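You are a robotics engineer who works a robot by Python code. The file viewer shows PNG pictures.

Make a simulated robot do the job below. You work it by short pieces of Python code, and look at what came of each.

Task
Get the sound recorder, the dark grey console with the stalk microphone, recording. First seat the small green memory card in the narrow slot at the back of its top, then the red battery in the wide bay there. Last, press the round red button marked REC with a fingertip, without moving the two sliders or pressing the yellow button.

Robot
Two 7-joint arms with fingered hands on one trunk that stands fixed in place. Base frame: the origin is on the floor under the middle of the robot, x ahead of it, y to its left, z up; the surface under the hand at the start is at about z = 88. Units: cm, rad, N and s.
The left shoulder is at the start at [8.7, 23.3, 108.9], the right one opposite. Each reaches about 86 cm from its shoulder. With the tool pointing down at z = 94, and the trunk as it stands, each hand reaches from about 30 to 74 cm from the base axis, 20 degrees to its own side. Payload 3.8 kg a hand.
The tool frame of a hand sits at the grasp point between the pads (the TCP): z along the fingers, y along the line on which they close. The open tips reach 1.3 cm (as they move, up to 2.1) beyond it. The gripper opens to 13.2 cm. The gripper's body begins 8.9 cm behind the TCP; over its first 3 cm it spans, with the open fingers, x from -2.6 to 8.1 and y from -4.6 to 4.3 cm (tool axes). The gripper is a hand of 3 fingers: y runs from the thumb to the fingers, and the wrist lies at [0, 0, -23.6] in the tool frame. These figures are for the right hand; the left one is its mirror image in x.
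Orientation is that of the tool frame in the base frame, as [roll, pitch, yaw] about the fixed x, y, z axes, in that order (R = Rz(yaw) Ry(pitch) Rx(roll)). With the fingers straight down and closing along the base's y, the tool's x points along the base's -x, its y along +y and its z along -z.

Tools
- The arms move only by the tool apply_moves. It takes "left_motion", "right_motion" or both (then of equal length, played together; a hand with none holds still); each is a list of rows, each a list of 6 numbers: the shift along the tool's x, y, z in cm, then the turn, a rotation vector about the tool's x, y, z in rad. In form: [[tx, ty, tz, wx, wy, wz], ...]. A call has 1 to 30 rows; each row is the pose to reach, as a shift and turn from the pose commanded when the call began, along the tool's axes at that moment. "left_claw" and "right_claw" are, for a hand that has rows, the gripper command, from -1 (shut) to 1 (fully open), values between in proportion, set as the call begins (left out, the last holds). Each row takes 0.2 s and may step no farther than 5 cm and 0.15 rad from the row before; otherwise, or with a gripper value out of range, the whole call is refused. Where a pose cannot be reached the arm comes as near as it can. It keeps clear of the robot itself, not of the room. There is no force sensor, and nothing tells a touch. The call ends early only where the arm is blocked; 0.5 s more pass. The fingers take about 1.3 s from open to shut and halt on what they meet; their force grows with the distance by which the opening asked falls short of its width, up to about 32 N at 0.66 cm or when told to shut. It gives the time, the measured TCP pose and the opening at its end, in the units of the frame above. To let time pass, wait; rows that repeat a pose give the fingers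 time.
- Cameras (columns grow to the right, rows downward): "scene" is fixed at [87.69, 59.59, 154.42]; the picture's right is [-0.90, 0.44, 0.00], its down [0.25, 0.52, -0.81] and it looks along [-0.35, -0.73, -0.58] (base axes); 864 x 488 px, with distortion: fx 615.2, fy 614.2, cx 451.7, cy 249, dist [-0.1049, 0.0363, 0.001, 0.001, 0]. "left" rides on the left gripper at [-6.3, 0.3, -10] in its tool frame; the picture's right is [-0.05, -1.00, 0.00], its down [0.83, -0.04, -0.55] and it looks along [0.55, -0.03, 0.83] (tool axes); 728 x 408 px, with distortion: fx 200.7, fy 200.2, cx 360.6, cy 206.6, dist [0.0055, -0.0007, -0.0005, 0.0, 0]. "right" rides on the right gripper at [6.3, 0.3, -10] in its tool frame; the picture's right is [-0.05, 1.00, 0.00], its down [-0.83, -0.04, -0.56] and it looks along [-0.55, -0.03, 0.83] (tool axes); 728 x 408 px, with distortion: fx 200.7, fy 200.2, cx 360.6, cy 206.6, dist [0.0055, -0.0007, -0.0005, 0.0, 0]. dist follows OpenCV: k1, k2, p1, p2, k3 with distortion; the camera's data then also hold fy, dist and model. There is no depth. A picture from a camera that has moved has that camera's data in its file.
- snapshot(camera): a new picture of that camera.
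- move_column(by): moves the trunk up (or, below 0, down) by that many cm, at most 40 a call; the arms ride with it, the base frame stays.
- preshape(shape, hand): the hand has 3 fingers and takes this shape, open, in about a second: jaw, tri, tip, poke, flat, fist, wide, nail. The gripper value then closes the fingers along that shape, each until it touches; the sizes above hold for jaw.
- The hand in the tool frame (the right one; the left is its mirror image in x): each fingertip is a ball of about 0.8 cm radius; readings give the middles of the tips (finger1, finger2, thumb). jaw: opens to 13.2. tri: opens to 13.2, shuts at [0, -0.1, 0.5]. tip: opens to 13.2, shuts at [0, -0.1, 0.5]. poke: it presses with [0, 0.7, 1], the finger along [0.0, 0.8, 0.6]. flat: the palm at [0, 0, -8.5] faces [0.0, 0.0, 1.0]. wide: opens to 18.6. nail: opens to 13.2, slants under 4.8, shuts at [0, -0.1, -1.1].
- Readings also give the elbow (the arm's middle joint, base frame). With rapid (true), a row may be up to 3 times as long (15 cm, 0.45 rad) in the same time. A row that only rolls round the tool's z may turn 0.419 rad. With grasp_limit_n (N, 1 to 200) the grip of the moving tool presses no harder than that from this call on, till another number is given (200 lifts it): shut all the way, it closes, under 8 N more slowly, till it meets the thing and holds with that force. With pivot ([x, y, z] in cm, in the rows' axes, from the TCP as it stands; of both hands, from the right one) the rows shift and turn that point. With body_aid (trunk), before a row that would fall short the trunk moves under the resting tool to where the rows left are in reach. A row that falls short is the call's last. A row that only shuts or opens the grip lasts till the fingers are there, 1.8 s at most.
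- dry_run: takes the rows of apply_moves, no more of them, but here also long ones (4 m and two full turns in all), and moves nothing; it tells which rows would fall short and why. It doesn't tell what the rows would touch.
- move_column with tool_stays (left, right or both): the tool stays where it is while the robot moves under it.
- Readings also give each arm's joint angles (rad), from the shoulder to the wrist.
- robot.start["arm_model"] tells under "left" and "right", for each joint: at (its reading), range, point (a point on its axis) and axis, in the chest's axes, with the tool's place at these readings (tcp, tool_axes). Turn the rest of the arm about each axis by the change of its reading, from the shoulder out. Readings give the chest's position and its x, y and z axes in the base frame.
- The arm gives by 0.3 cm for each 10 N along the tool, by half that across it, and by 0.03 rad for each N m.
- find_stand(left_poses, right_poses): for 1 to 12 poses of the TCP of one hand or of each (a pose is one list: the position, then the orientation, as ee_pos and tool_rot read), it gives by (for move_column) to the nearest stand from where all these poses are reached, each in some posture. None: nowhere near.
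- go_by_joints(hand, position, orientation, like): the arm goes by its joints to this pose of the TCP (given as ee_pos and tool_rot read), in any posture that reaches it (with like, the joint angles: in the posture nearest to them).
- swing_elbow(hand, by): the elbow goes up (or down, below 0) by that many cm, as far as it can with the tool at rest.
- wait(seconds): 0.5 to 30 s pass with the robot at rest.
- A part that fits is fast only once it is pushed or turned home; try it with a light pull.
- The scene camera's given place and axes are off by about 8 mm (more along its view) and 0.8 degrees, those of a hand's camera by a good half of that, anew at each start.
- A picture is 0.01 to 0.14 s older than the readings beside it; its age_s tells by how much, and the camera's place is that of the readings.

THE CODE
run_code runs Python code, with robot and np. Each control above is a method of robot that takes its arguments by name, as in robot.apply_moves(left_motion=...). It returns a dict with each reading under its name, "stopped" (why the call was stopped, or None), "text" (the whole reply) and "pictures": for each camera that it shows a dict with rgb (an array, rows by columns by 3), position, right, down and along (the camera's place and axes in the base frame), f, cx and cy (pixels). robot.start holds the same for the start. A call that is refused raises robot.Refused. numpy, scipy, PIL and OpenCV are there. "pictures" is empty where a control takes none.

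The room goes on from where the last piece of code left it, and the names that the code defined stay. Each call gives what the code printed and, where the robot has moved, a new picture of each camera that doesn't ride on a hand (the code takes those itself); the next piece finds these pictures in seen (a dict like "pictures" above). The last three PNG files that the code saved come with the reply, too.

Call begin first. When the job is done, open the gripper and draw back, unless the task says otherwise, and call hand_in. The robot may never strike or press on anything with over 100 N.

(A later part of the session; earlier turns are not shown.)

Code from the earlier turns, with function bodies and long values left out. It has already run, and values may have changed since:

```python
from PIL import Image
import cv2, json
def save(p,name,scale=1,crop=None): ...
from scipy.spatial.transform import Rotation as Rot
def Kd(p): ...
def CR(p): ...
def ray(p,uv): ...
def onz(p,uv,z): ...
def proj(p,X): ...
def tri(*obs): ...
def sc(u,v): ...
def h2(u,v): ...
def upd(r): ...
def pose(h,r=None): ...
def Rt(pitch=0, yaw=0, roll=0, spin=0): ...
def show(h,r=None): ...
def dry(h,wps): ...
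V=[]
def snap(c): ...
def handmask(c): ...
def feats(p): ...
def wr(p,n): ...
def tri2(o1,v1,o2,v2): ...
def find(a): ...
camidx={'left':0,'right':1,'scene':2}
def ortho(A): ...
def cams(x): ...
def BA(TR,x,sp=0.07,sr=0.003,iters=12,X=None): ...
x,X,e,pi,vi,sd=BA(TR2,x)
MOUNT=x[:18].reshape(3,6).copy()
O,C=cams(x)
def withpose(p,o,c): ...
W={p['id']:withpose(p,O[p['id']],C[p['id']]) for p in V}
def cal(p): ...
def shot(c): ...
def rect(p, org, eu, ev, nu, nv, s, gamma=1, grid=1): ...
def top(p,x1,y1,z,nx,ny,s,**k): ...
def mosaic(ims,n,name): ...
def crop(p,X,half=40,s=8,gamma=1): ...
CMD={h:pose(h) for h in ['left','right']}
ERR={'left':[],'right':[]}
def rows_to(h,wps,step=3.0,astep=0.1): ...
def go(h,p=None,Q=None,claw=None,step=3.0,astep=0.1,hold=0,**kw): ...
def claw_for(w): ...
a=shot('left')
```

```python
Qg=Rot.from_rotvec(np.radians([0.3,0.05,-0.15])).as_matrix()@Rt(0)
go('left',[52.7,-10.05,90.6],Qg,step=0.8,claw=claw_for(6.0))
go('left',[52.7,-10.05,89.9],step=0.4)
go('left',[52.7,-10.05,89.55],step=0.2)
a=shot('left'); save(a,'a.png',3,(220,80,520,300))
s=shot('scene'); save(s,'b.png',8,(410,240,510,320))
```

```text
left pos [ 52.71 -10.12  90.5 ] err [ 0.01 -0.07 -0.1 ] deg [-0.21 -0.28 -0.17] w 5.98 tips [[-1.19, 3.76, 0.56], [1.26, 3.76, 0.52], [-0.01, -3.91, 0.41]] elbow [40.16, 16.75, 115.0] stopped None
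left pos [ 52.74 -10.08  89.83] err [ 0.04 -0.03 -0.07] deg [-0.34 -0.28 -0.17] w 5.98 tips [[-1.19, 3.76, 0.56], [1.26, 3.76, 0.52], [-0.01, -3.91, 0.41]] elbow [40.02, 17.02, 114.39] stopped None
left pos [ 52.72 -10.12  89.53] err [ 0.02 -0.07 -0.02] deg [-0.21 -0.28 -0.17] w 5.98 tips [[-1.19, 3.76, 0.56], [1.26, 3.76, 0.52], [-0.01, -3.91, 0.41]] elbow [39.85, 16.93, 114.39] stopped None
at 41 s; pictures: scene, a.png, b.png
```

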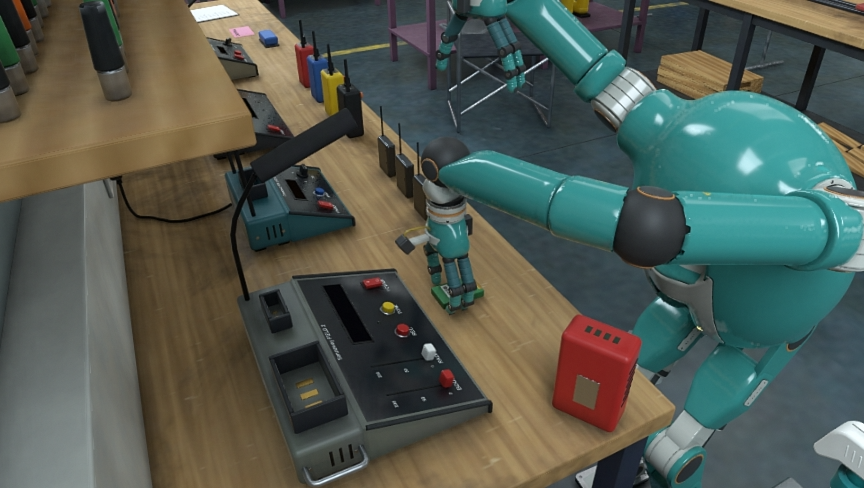

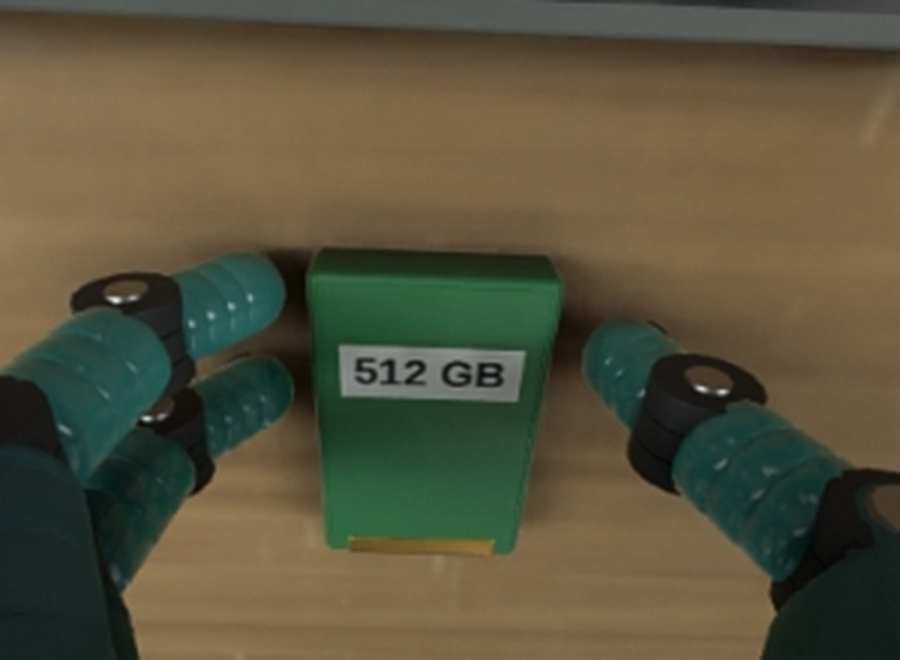

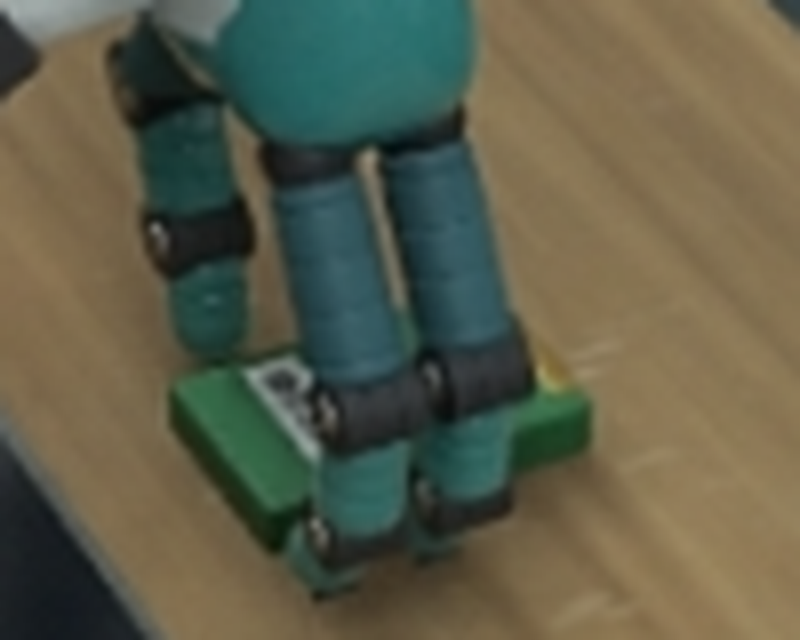

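```python
go('left',[52.6,-10.05,89.45],step=0.2)
go('left',claw=-1,grasp_limit_n=15,hold=3)
a=shot('left'); save(a,'a.png',3,(220,80,520,300))
go('left',[52.6,-10.05,93],step=0.6)
a=shot('left'); save(a,'b.png',3,(220,80,520,300))
```

```text
left pos [ 52.51 -10.02  89.51] err [-0.09  0.03  0.06] deg [-0.21 -0.45 -0.11] w 5.98 tips [[-1.19, 3.76, 0.56], [1.26, 3.76, 0.52], [-0.01, -3.91, 0.41]] elbow [39.85, 16.93, 114.39] stopped None
left pos [52.52 -9.99 89.49] err [-0.08  0.06  0.04] deg [-0.1  -0.39 -0.17] w 4.35 tips [[-1.22, 3.12, 0.51], [1.15, 2.99, 0.46], [-0.04, -2.84, 0.31]] elbow [39.85, 16.93, 114.39] stopped None
left pos [ 52.74 -10.12  93.01] err [ 0.14 -0.07  0.01] deg [-0.27 -0.39 -0.11] w 4.38 tips [[-1.22, 3.12, 0.51], [1.15, 2.99, 0.46], [-0.04, -2.84, 0.31]] elbow [39.69, 16.48, 116.18] stopped None
at 45 s; pictures: scene, a.png, b.png
```

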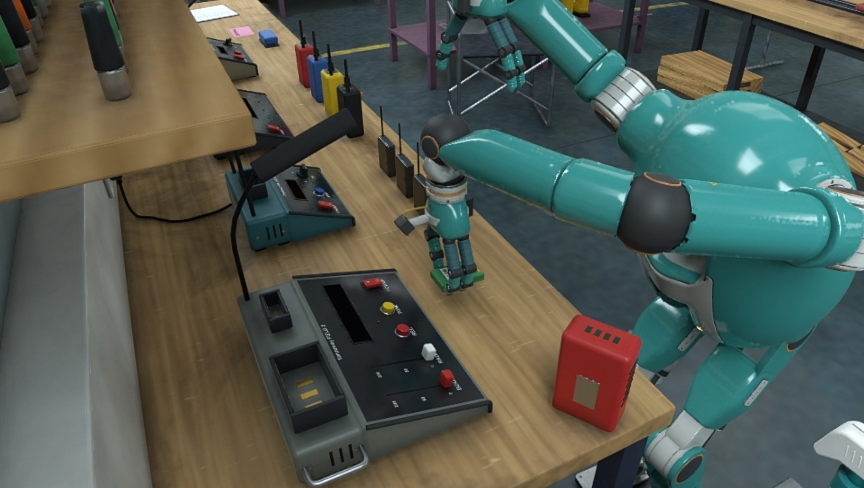

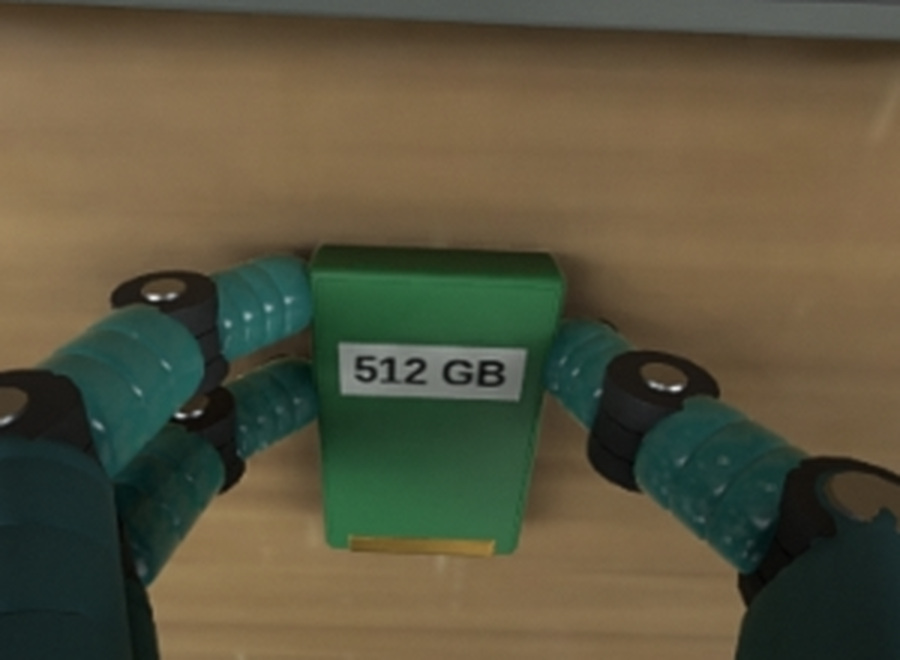

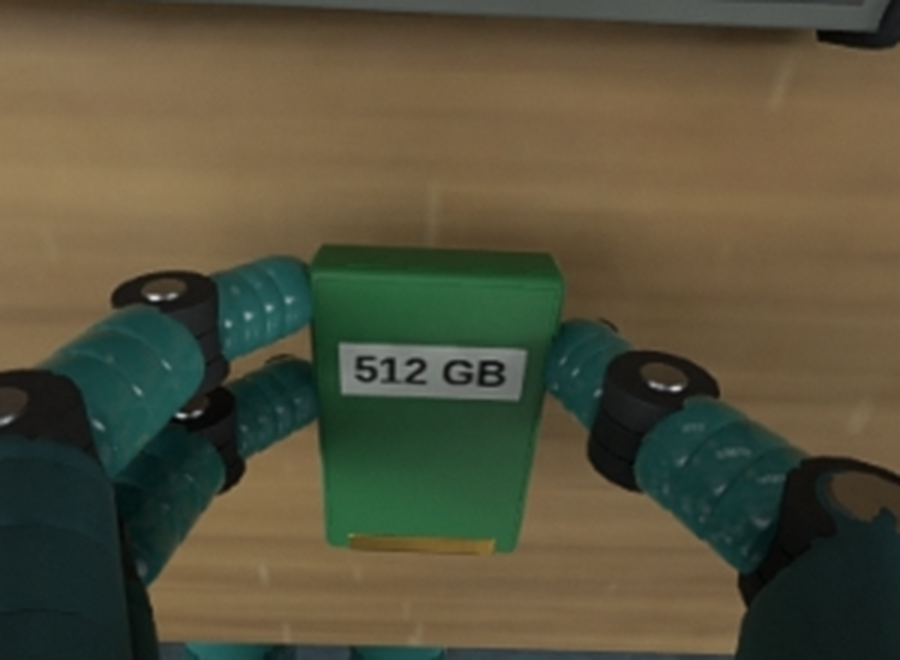

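```python
cardref=a
go('left',[53,-6,103],step=2)
go('left',[70,-4,107],Rt(88),step=2,astep=0.08)
a=shot('left'); save(a,'a.png',2)
```

```text
left pos [ 53.02  -5.96 102.97] err [ 0.02  0.04 -0.03] deg [-0.09 -0.11 -0.06] w 4.38 tips [[-1.22, 3.12, 0.51], [1.15, 2.99, 0.46], [-0.04, -2.84, 0.31]] elbow [38.49, 19.49, 121.33] stopped None
left pos [ 70.    -4.02 106.92] err [ 0.   -0.02 -0.08] deg [-0.38 -0.16 -0.28] w 4.35 tips [[-1.16, 3.02, 0.52], [1.15, 2.99, 0.46], [-0.04, -2.84, 0.31]] elbow [39.13, 22.06, 120.39] stopped None
at 51 s; pictures: scene, a.png
```

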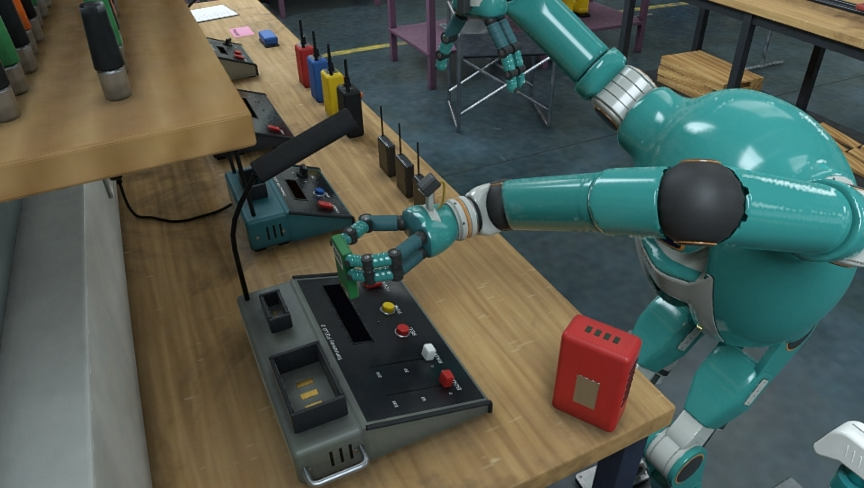

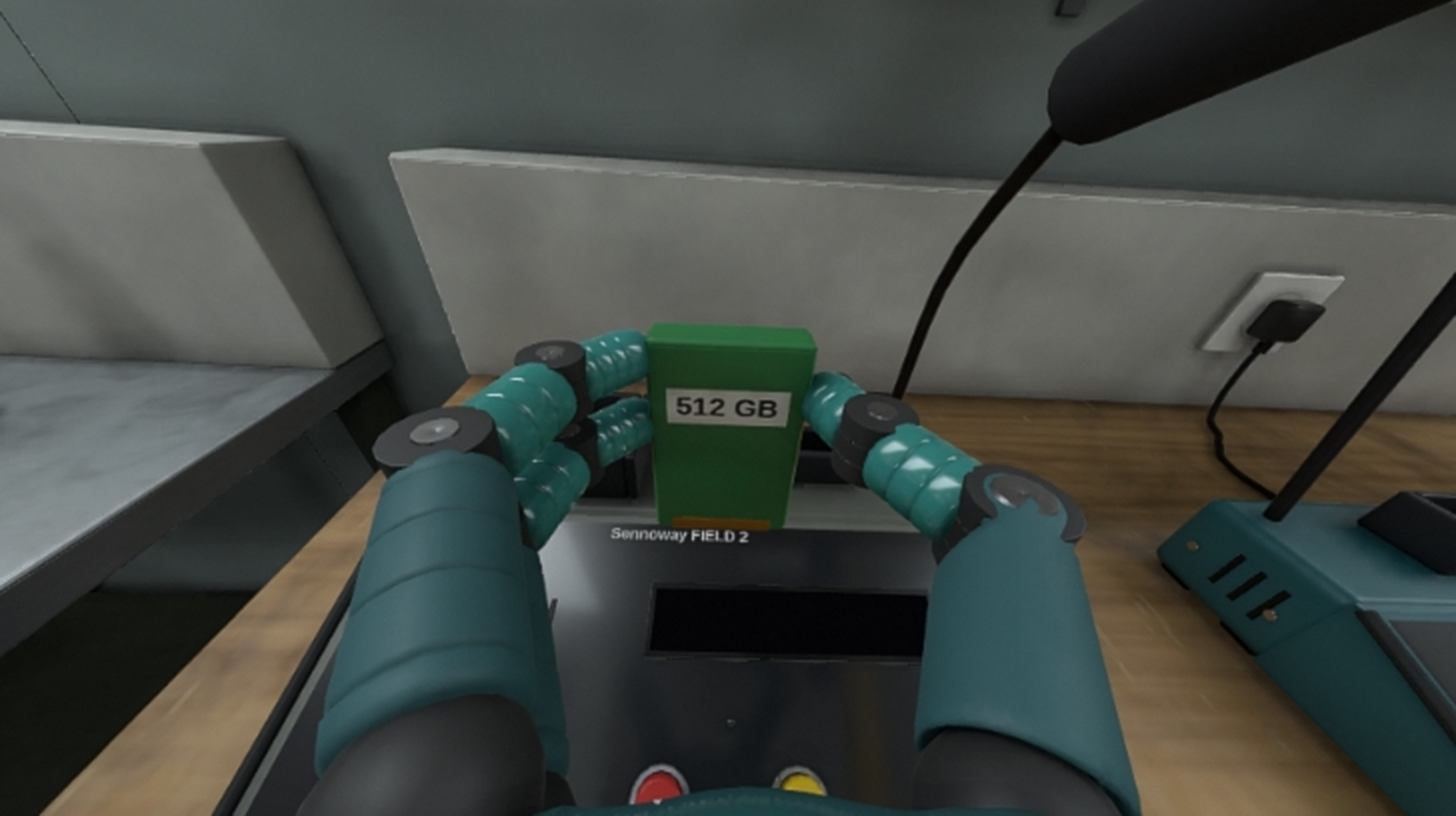

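```python
print('mic rear',tri((W[0],(251,178)),(a,h2(1060,118))))
o,v=ray(W[0],(233,232)); print('stalk',o+v*(-15.4-o[1])/v[1])
o,v=ray(W[0],(352,122)); print('tip',o+v*(-15.4-o[1])/v[1])
Qs=Rot.from_rotvec(np.radians([0.2,0,0.1])).as_matrix()@Rt(90)
go('left',[74,-9,105],Qs,step=1.5)
go('left',[79.27,-10.03,104.6],step=1)
a=shot('left'); save(a,'a.png',2)
s=shot('scene'); save(s,'b.png',8,(220,210,360,350))
```

```text
mic rear (array([ 78.763, -15.996, 114.556]), array([0.06, 0.06]))
stalk [ 82.69  -15.4   107.516]
tip [ 64.231 -15.4   119.78 ]
left pos [ 74.    -8.93 105.  ] err [0.   0.07 0.  ] deg [-0.05 -0.06  0.19] w 4.35 tips [[-1.16, 3.02, 0.52], [1.15, 2.99, 0.46], [-0.04, -2.84, 0.31]] elbow [38.77, 15.1, 117.79] stopped None
left pos [ 79.37 -10.   104.71] err [0.1  0.03 0.11] deg [ 0.01 -0.05 -0.27] w 4.35 tips [[-1.16, 3.02, 0.52], [1.15, 2.99, 0.46], [-0.04, -2.84, 0.31]] elbow [38.15, 12.2, 115.06] stopped None
at 54 s; pictures: scene, a.png, b.png
```

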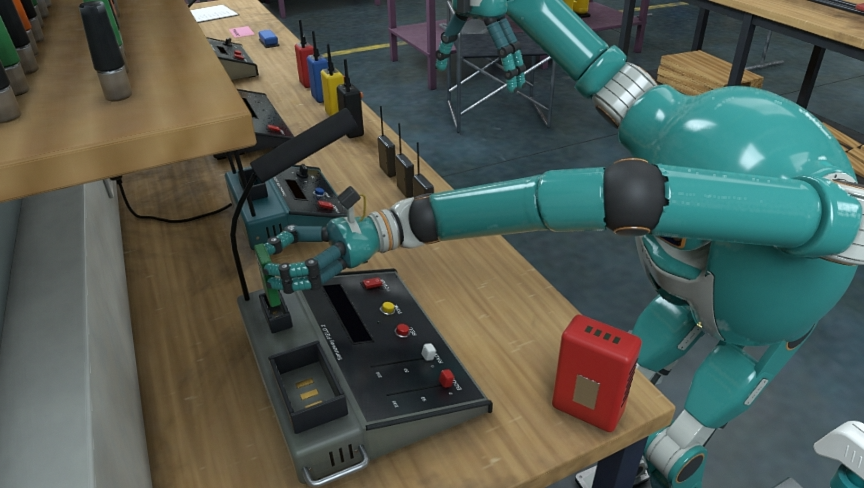

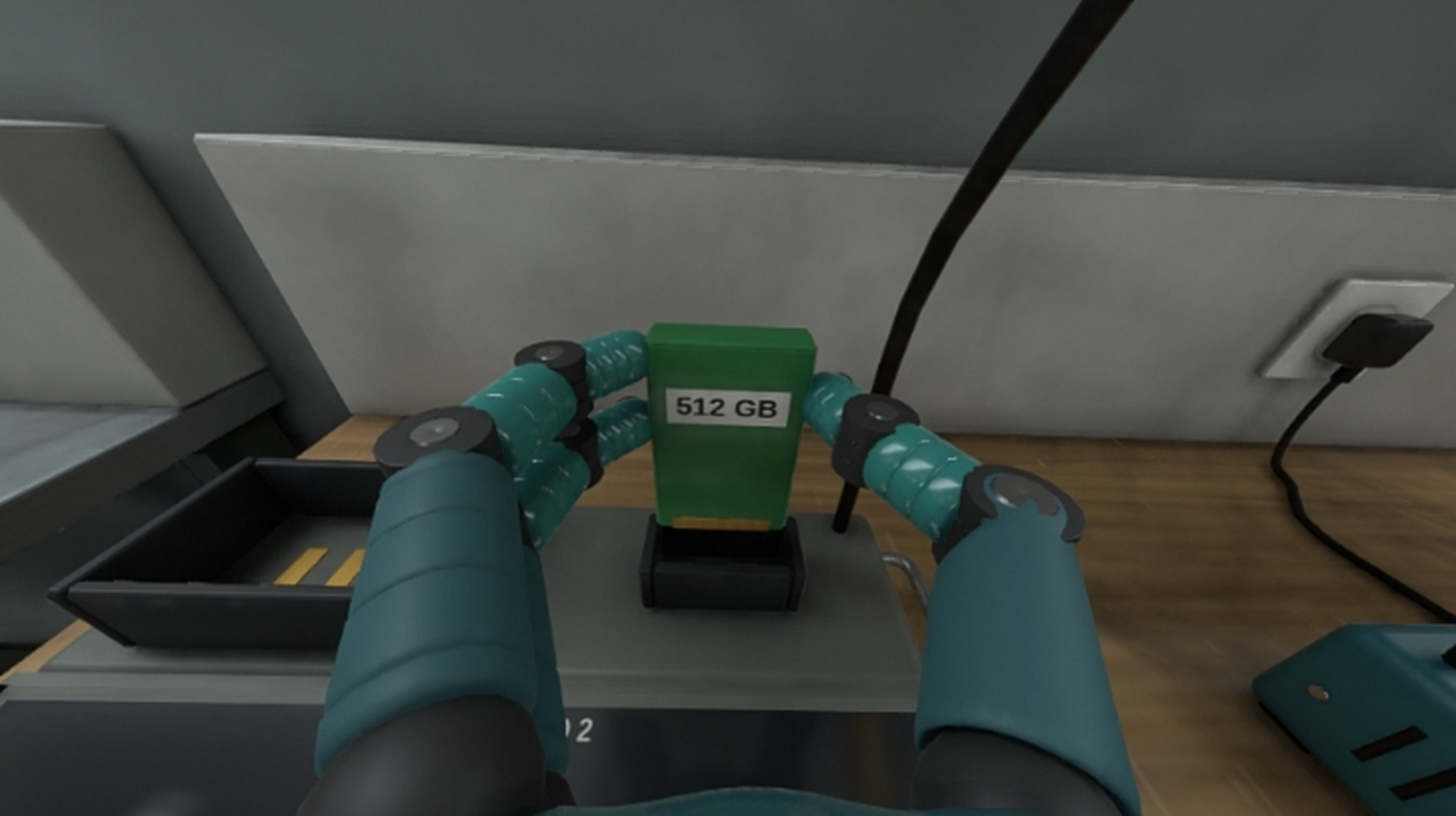

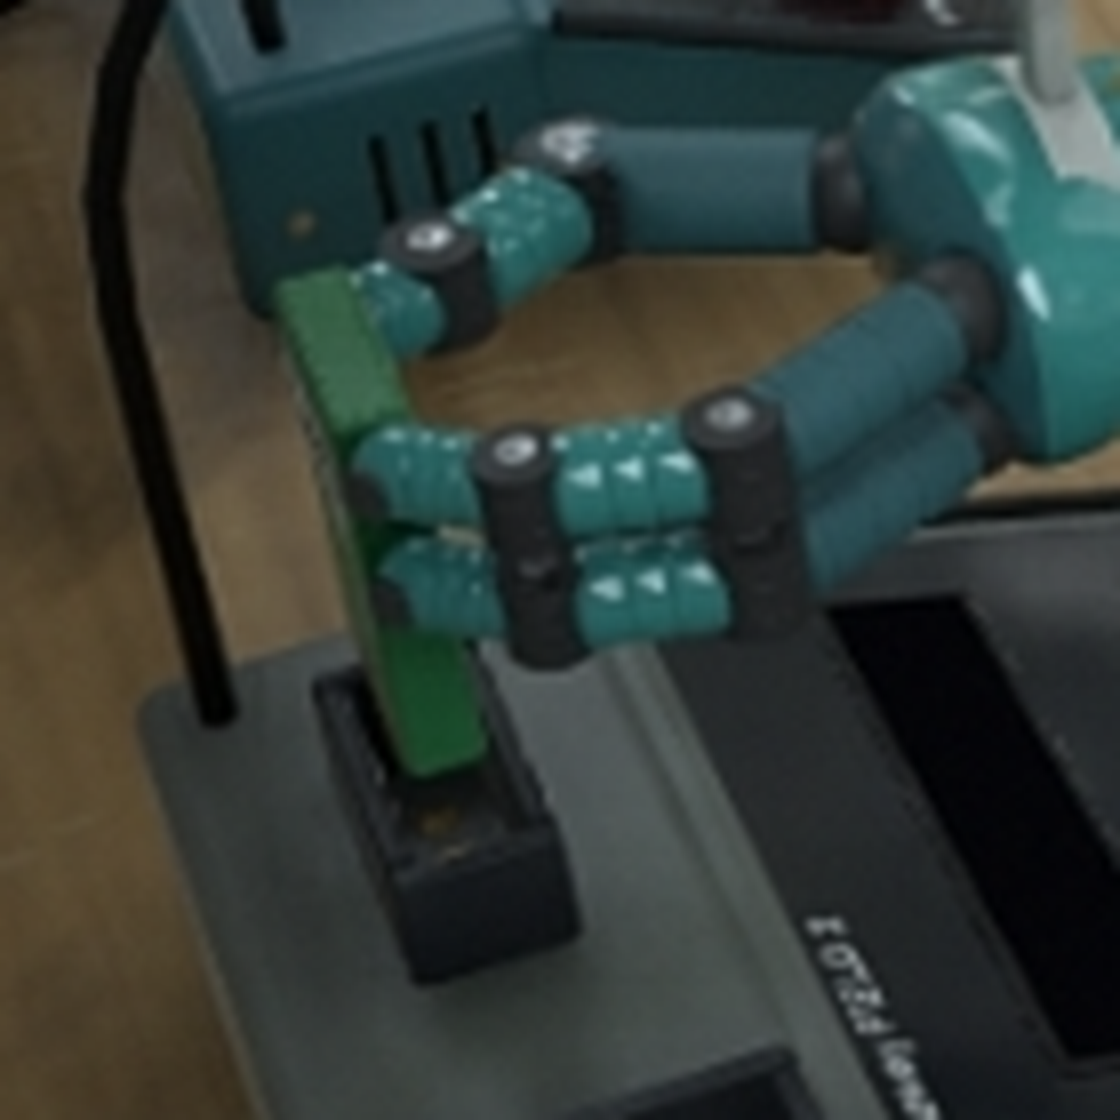

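```python
def zoom(p,box,s,name,gamma=0.7):
    im=Image.fromarray(np.asarray(p['rgb']).astype(np.uint8)).crop(box); im=im.resize((im.width*s,im.height*s),Image.BICUBIC)
    Image.fromarray((255*(np.array(im)/255.)**gamma).astype(np.uint8)).save(name)
go('left',[79.24,-10.07,103.4],step=0.4)
a=shot('left'); zoom(a,(290,150,440,320),6,'a.png')
s=shot('scene'); zoom(s,(240,240,330,345),9,'b.png')
```

```text
left pos [ 79.28  -9.94 103.4 ] err [0.04 0.13 0.  ] deg [ 0.05 -0.11 -0.33] w 4.35 tips [[-1.16, 3.02, 0.52], [1.15, 2.99, 0.46], [-0.04, -2.84, 0.31]] elbow [38.4, 11.71, 114.3] stopped None
at 55 s; pictures: scene, a.png, b.png
```

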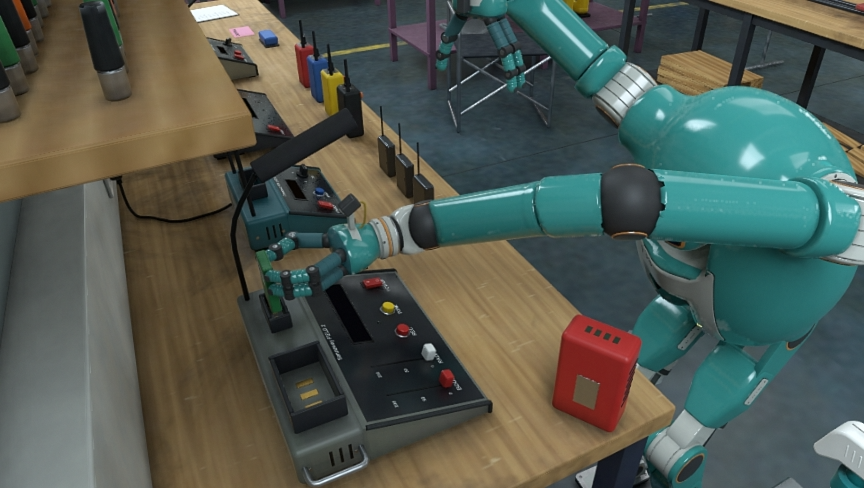

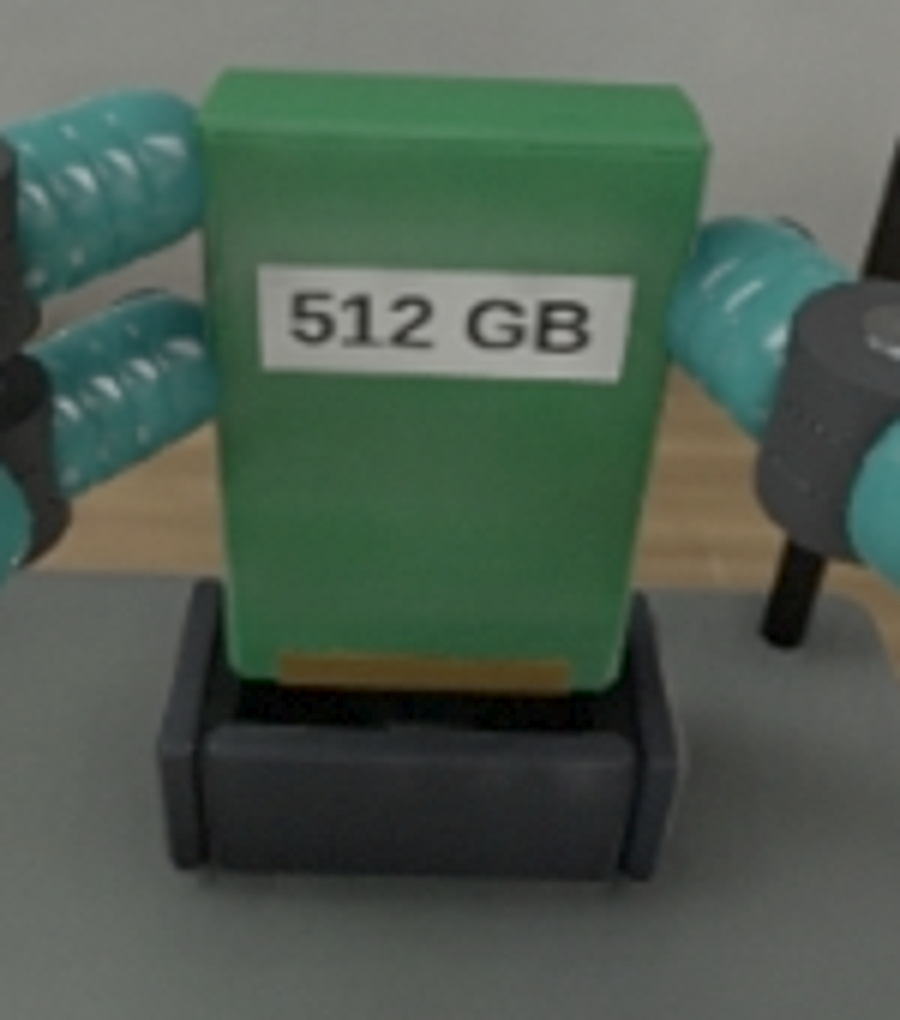

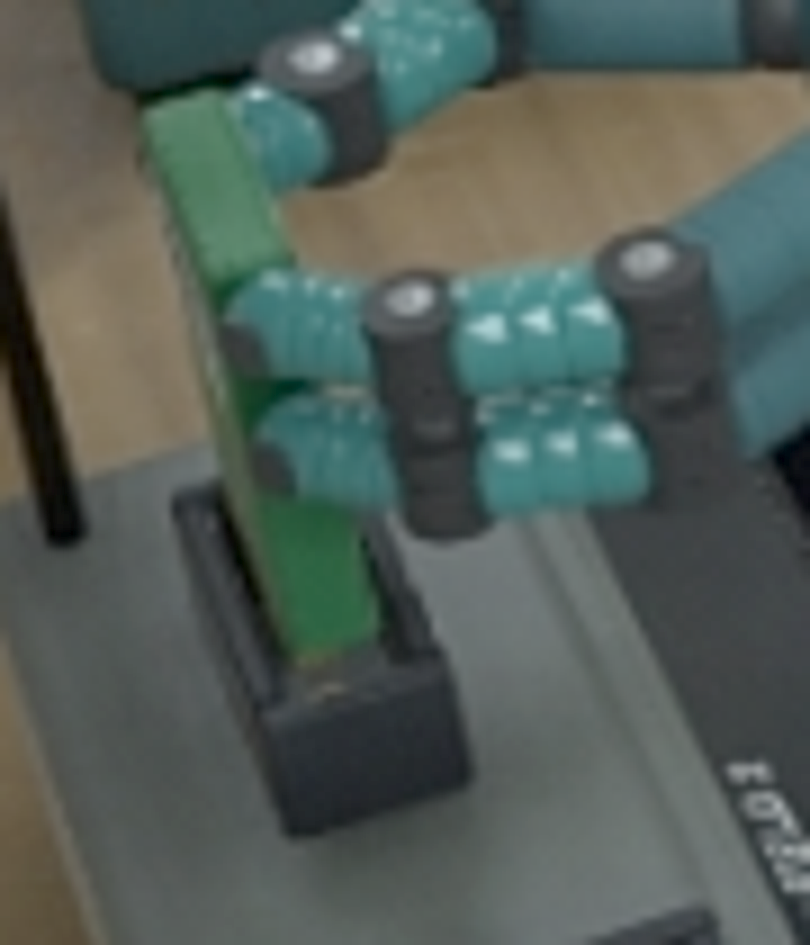

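```python
ims=[]
for z in [102.5,101.6,101.0,100.6]:
    r=go('left',[79.24,-10.07,z],step=0.3)
    a=shot('left'); ims.append(crop(a,[79.4,-10.08,99.5],60,4,0.7)[0])
    if r['stopped'] or ERR['left'][-1][2]>0.3: break
mosaic(ims,2,'a.png')
s=shot('scene'); zoom(s,(240,240,330,345),9,'b.png')
```

```text
left pos [ 79.4   -9.96 102.49] err [ 0.16  0.11 -0.01] deg [-0.05 -0.06 -0.04] w 4.35 tips [[-1.16, 3.02, 0.52], [1.15, 2.99, 0.46], [-0.04, -2.84, 0.31]] elbow [38.3, 11.57, 113.78] stopped None
left pos [ 79.29 -10.1  101.85] err [ 0.05 -0.03  0.25] deg [-0.11 -0.04 -0.16] w 4.35 tips [[-1.16, 3.02, 0.52], [1.15, 2.99, 0.46], [-0.04, -2.84, 0.31]] elbow [38.35, 11.68, 113.25] stopped None
left pos [ 79.3  -10.17 100.93] err [ 0.06 -0.1  -0.07] deg [-0.05 -0.05 -0.16] w 4.35 tips [[-1.16, 3.02, 0.52], [1.15, 2.99, 0.46], [-0.04, -2.84, 0.31]] elbow [38.67, 11.45, 112.73] stopped None
left pos [ 79.33 -10.04 100.73] err [0.09 0.03 0.13] deg [-0.02 -0.12 -0.39] w 4.35 tips [[-1.16, 3.02, 0.52], [1.15, 2.99, 0.46], [-0.04, -2.84, 0.31]] elbow [38.41, 11.5, 112.75] stopped None
at 59 s; pictures: scene, a.png, b.png
```

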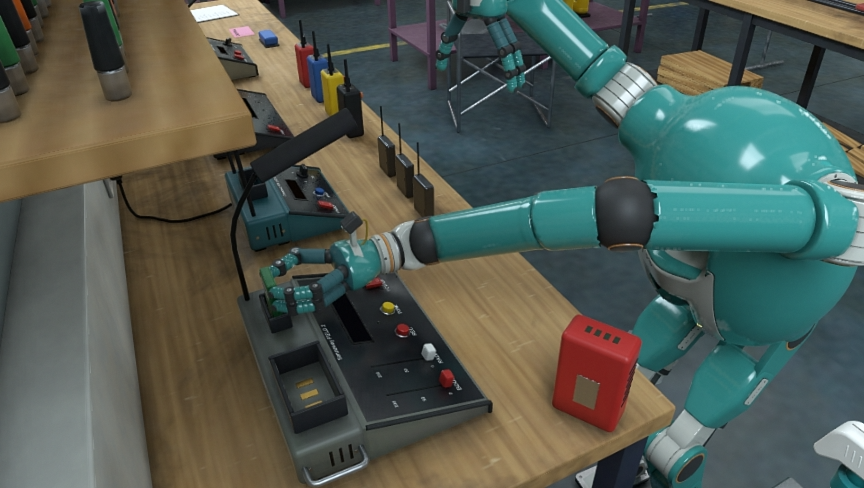

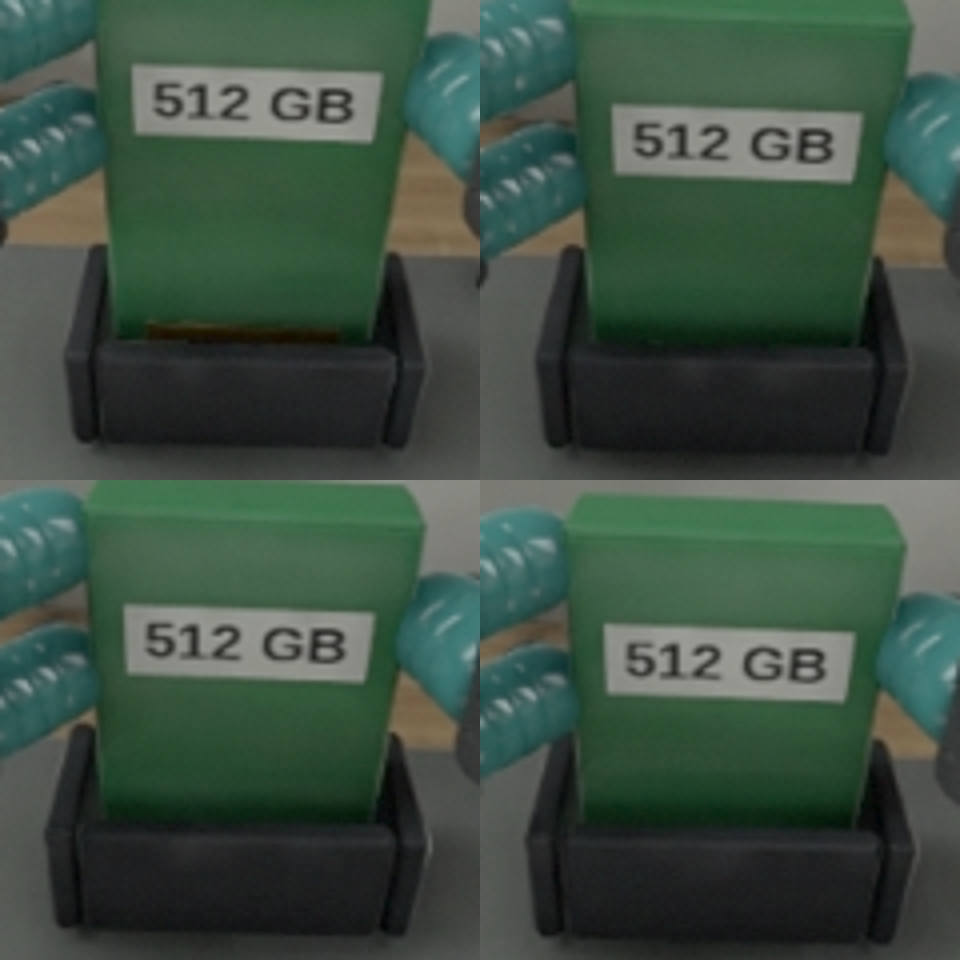

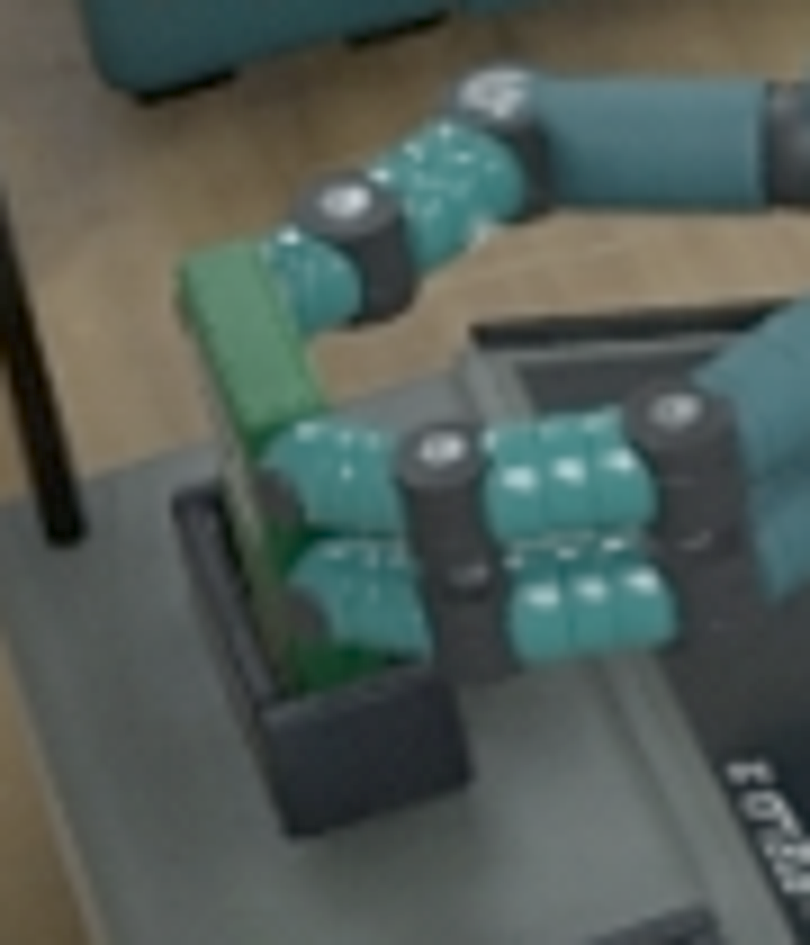

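```python
def gray(p): return cv2.cvtColor(np.asarray(p['rgb']).astype(np.uint8),cv2.COLOR_RGB2GRAY).astype(np.float32)
def track(p0,p1,box,m=12,s=8):
    x0,y0,x1,y1=box
    A=cv2.resize(gray(p0)[y0:y1,x0:x1],None,fx=s,fy=s,interpolation=cv2.INTER_CUBIC)
    B=cv2.resize(gray(p1)[y0-m:y1+m,x0-m:x1+m],None,fx=s,fy=s,interpolation=cv2.INTER_CUBIC)
    R=cv2.matchTemplate(B,A,cv2.TM_CCOEFF_NORMED); _,v,_,l=cv2.minMaxLoc(R)
    return (l[0]/s-m,l[1]/s-m,round(v,2))
ref=a; sref=s; zoom(ref,(260,130,480,330),5,'c.png')
ims=[]
for z in [100.3,100.0,99.7]:
    r=go('left',[79.24,-10.07,z],step=0.15)
    a=shot('left'); s=shot('scene'); ims.append(crop(a,[79.4,-10.08,99.5],60,4,0.7)[0])
    print('  label',track(ref,a,(328,190,400,218)),'slot',track(ref,a,(312,262,410,290)),'scene card top',track(sref,s,(257,265,270,285),6))
    if r['stopped'] or ERR['left'][-1][2]>0.4: break
mosaic(ims,3,'a.png')
```

```text
left pos [ 79.32 -10.03 100.69] err [0.08 0.04 0.39] deg [-0.02 -0.28 -0.16] w 4.35 tips [[-1.16, 3.02, 0.52], [1.15, 2.99, 0.46], [-0.04, -2.84, 0.31]] elbow [38.38, 11.42, 112.39] stopped None
  label (0.125, -0.25, 0.99) slot (0.125, -0.25, 1.0) scene card top (0.125, 0.0, 0.97)
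left pos [ 79.26 -10.15 100.67] err [ 0.02 -0.08  0.67] deg [ 0.02 -0.52 -0.22] w 4.35 tips [[-1.16, 3.02, 0.52], [1.15, 2.99, 0.46], [-0.04, -2.84, 0.31]] elbow [38.68, 11.42, 112.34] stopped None
  label (0.25, -0.625, 0.99) slot (0.25, -0.375, 1.0) scene card top (0.125, 0.0, 0.97)
at 60 s; pictures: scene, c.png, a.png
```

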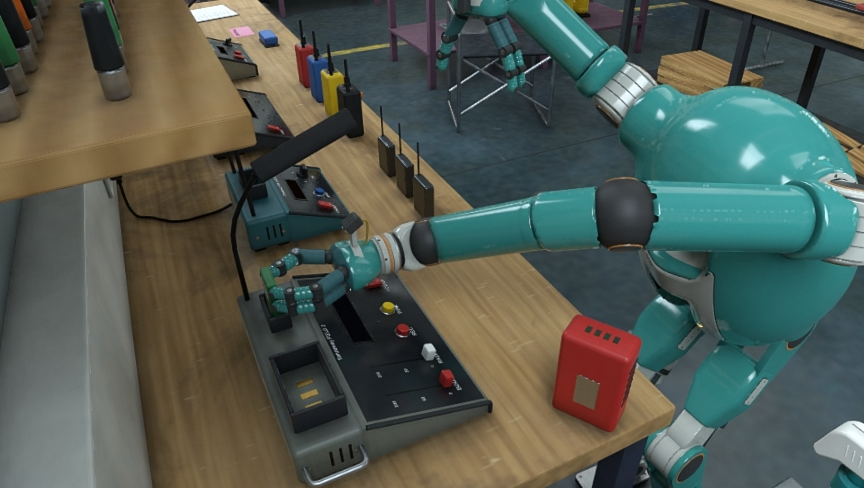

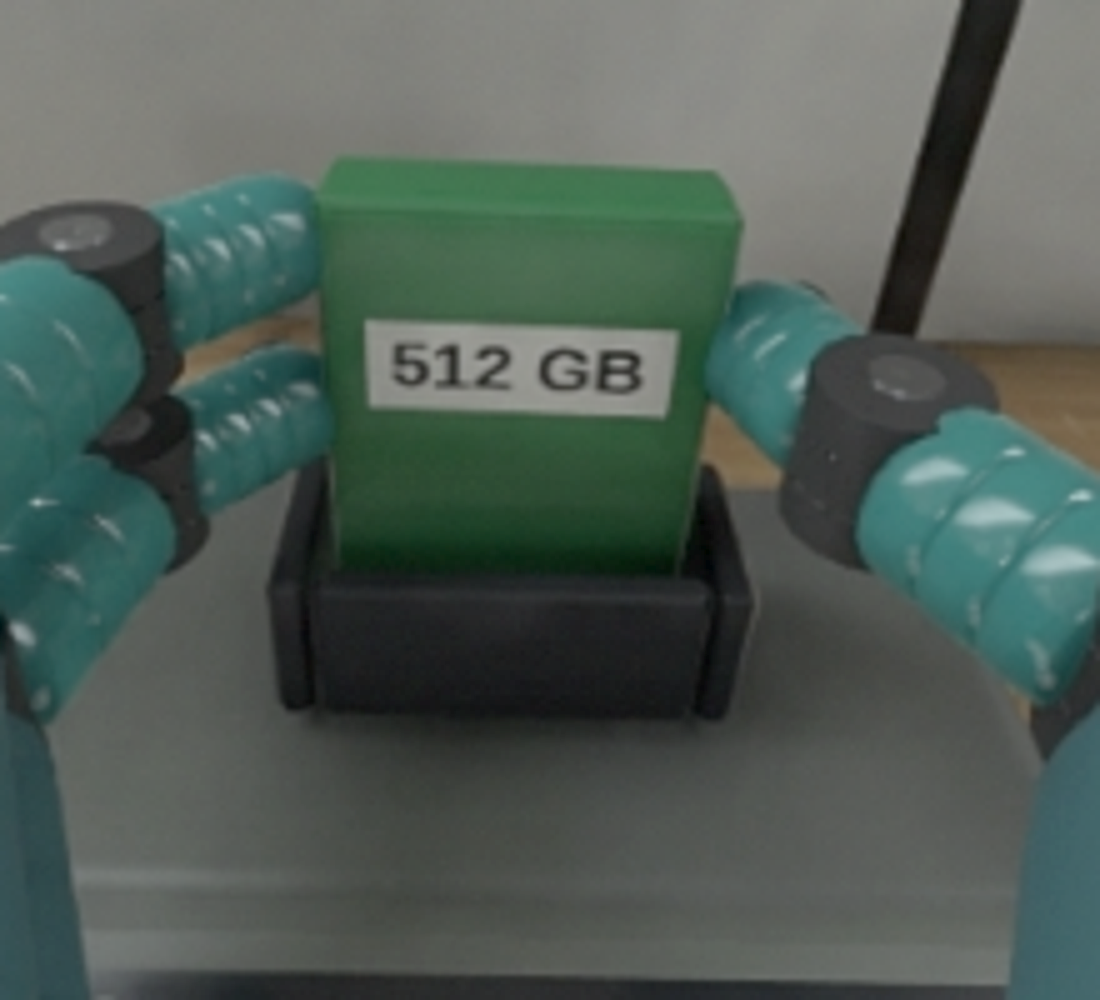

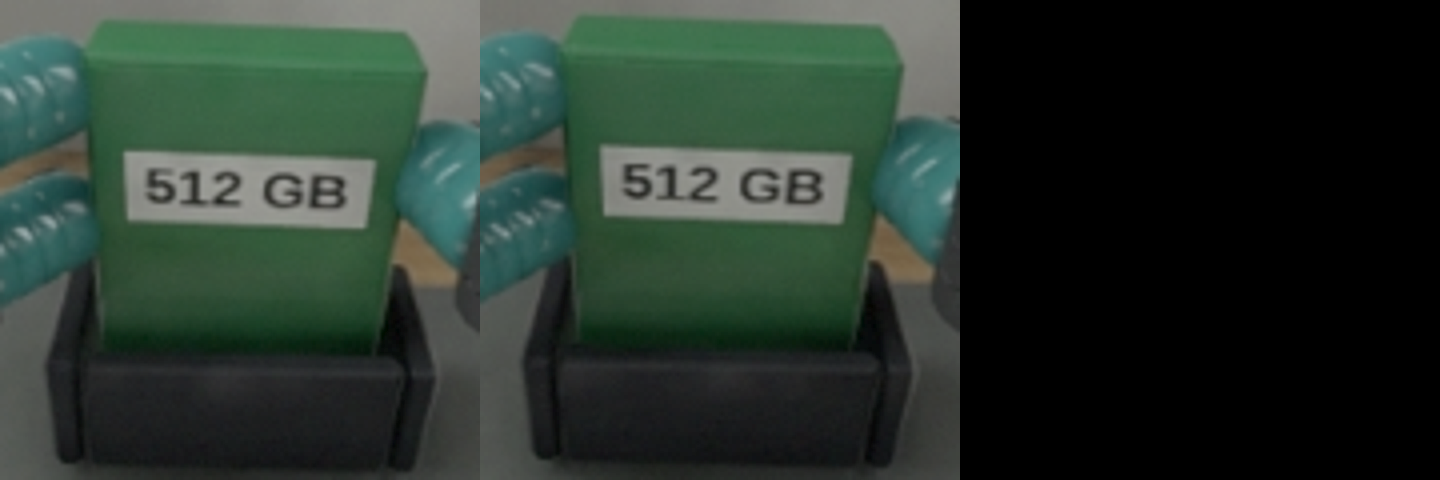

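```python
for z in [100.6,100.9,101.1]:
    r=go('left',[79.24,-10.07,z],step=0.15)
    a=shot('left'); s=shot('scene')
    print('  label',track(ref,a,(328,190,400,218)),'slot',track(ref,a,(312,262,410,290)),'scene card top',track(sref,s,(257,265,270,285),6))
zoom(a,(260,130,480,330),5,'c.png')
```

```text
left pos [ 79.24 -10.15 100.72] err [ 0.   -0.08  0.12] deg [ 0.02 -0.16 -0.27] w 4.35 tips [[-1.16, 3.02, 0.52], [1.15, 2.99, 0.46], [-0.04, -2.84, 0.31]] elbow [38.86, 11.42, 112.82] stopped None
  label (0.25, -0.125, 0.99) slot (0.375, -0.25, 1.0) scene card top (0.125, 0.0, 0.98)
left pos [ 79.28 -10.11 100.88] err [ 0.04 -0.04 -0.02] deg [-0.   -0.1  -0.16] w 4.35 tips [[-1.16, 3.02, 0.52], [1.15, 2.99, 0.46], [-0.04, -2.84, 0.31]] elbow [38.56, 11.58, 112.72] stopped None
  label (0.25, 0.125, 1.0) slot (0.375, 1.625, 0.99) scene card top (-0.125, -1.0, 0.96)
left pos [ 79.33  -9.99 101.1 ] err [0.09 0.08 0.  ] deg [-0.06 -0.07 -0.21] w 4.35 tips [[-1.16, 3.02, 0.52], [1.15, 2.99, 0.46], [-0.04, -2.84, 0.31]] elbow [38.55, 11.54, 112.89] stopped None
  label (0.125, 0.125, 1.0) slot (0.75, 4.25, 0.99) scene card top (-0.625, -2.625, 0.94)
at 62 s; pictures: scene, c.png
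```

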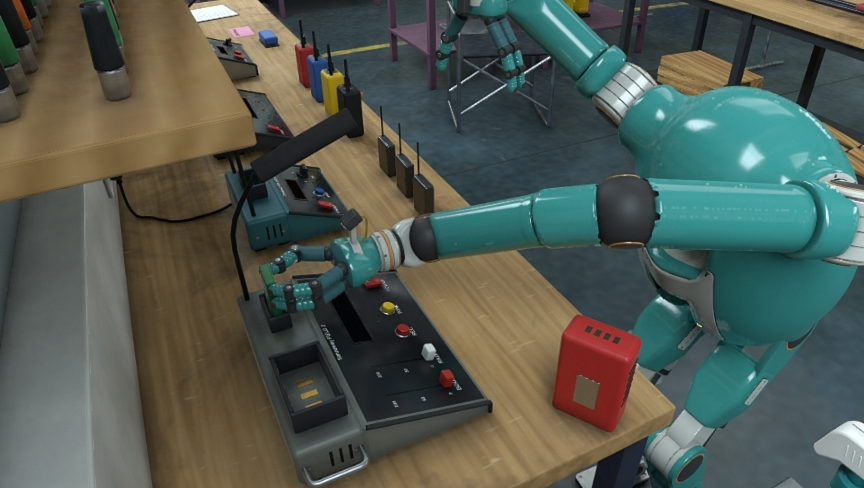

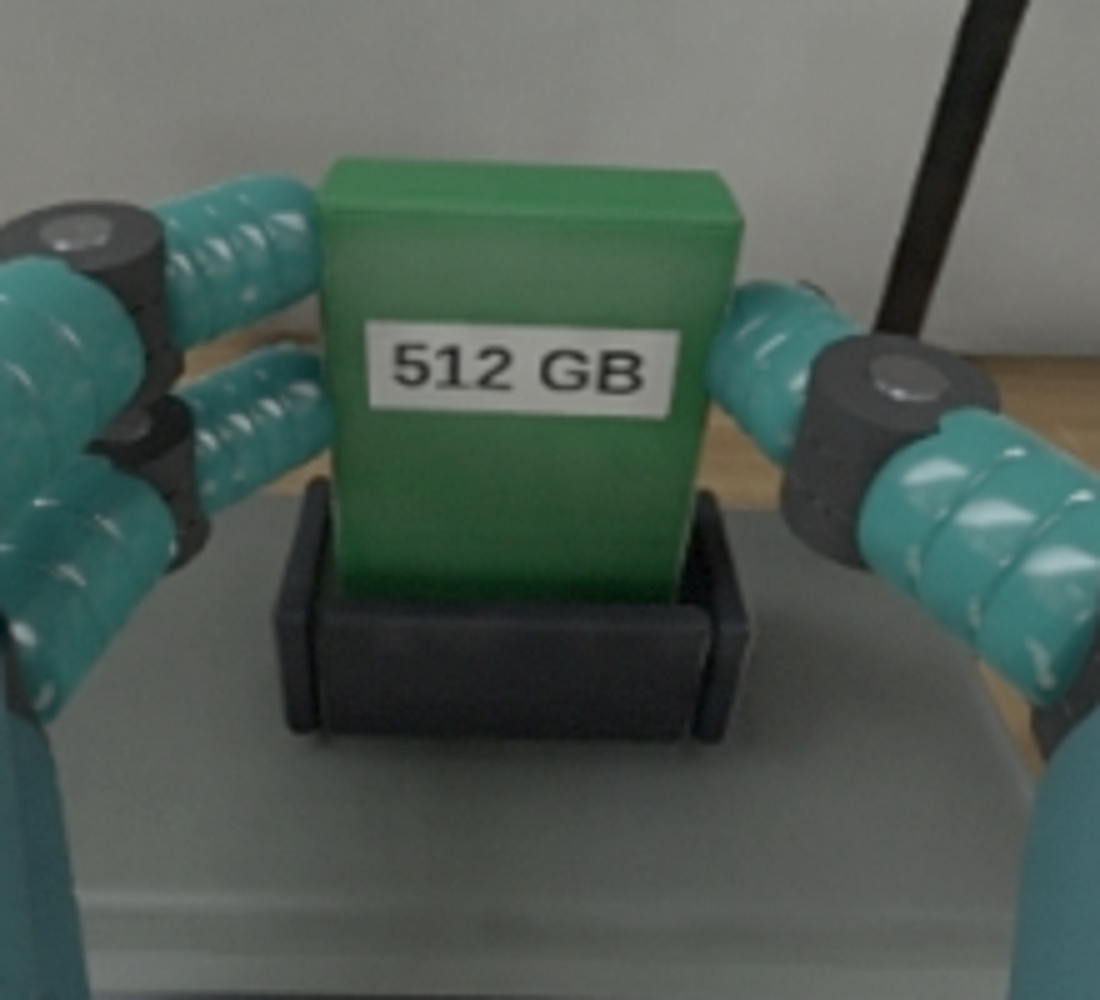

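```python
for z in [100.3,99.9,99.5,100.6,100.95]:
    r=go('left',[79.24,-10.07,z],step=0.2,hold=1)
    a=shot('left'); s=shot('scene')
    print('  label',track(ref,a,(328,190,400,218)),'slot',track(ref,a,(312,262,410,290)),'scene card top',track(sref,s,(257,265,270,285),6))
    if r['stopped']: break
zoom(a,(260,130,480,330),5,'c.png')
```

```text
left pos [ 79.33 -10.12 100.67] err [ 0.09 -0.05  0.37] deg [ 0.03 -0.38 -0.1 ] w 4.35 tips [[-1.16, 3.02, 0.52], [1.15, 2.99, 0.46], [-0.04, -2.84, 0.31]] elbow [38.41, 11.62, 112.13] stopped None
  label (0.25, -0.25, 0.99) slot (0.0, -0.5, 1.0) scene card top (0.125, -0.125, 0.97)
left pos [ 79.32 -10.11 100.63] err [ 0.08 -0.04  0.73] deg [ 0.01 -0.58  0.01] w 4.35 tips [[-1.16, 3.02, 0.52], [1.15, 2.99, 0.46], [-0.04, -2.84, 0.31]] elbow [38.57, 11.42, 112.12] stopped None
  label (0.375, -0.75, 0.99) slot (0.125, -0.625, 1.0) scene card top (0.125, -0.25, 0.97)
left pos [ 79.25 -10.06 100.43] err [0.01 0.01 0.93] deg [-0.26 -1.02 -0.04] w 4.35 tips [[-1.16, 3.02, 0.52], [1.15, 2.99, 0.46], [-0.01, -3.02, 0.43]] elbow [38.44, 11.29, 111.77] stopped None
  label (0.75, -2.125, 0.98) slot (0.125, -1.0, 0.99) scene card top (0.125, 0.0, 0.96)
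left pos [ 79.2   -9.99 100.56] err [-0.04  0.08 -0.04] deg [-0.28 -0.14 -0.27] w 4.35 tips [[-1.16, 3.02, 0.52], [1.15, 2.99, 0.46], [-0.01, -3.02, 0.43]] elbow [38.47, 11.39, 112.42] stopped None
  label (0.625, -1.25, 0.98) slot (0.0, -1.25, 0.99) scene card top (0.125, -0.25, 0.96)
left pos [ 79.35 -10.01 101.01] err [0.11 0.06 0.06] deg [-0.27 -0.2  -0.04] w 4.35 tips [[-1.16, 3.02, 0.52], [1.15, 2.99, 0.46], [-0.01, -3.02, 0.43]] elbow [38.58, 11.61, 112.67] stopped None
  label (0.625, -1.25, 0.98) slot (0.0, 2.75, 0.99) scene card top (-0.5, -2.375, 0.93)
at 67 s; pictures: scene, c.png
```

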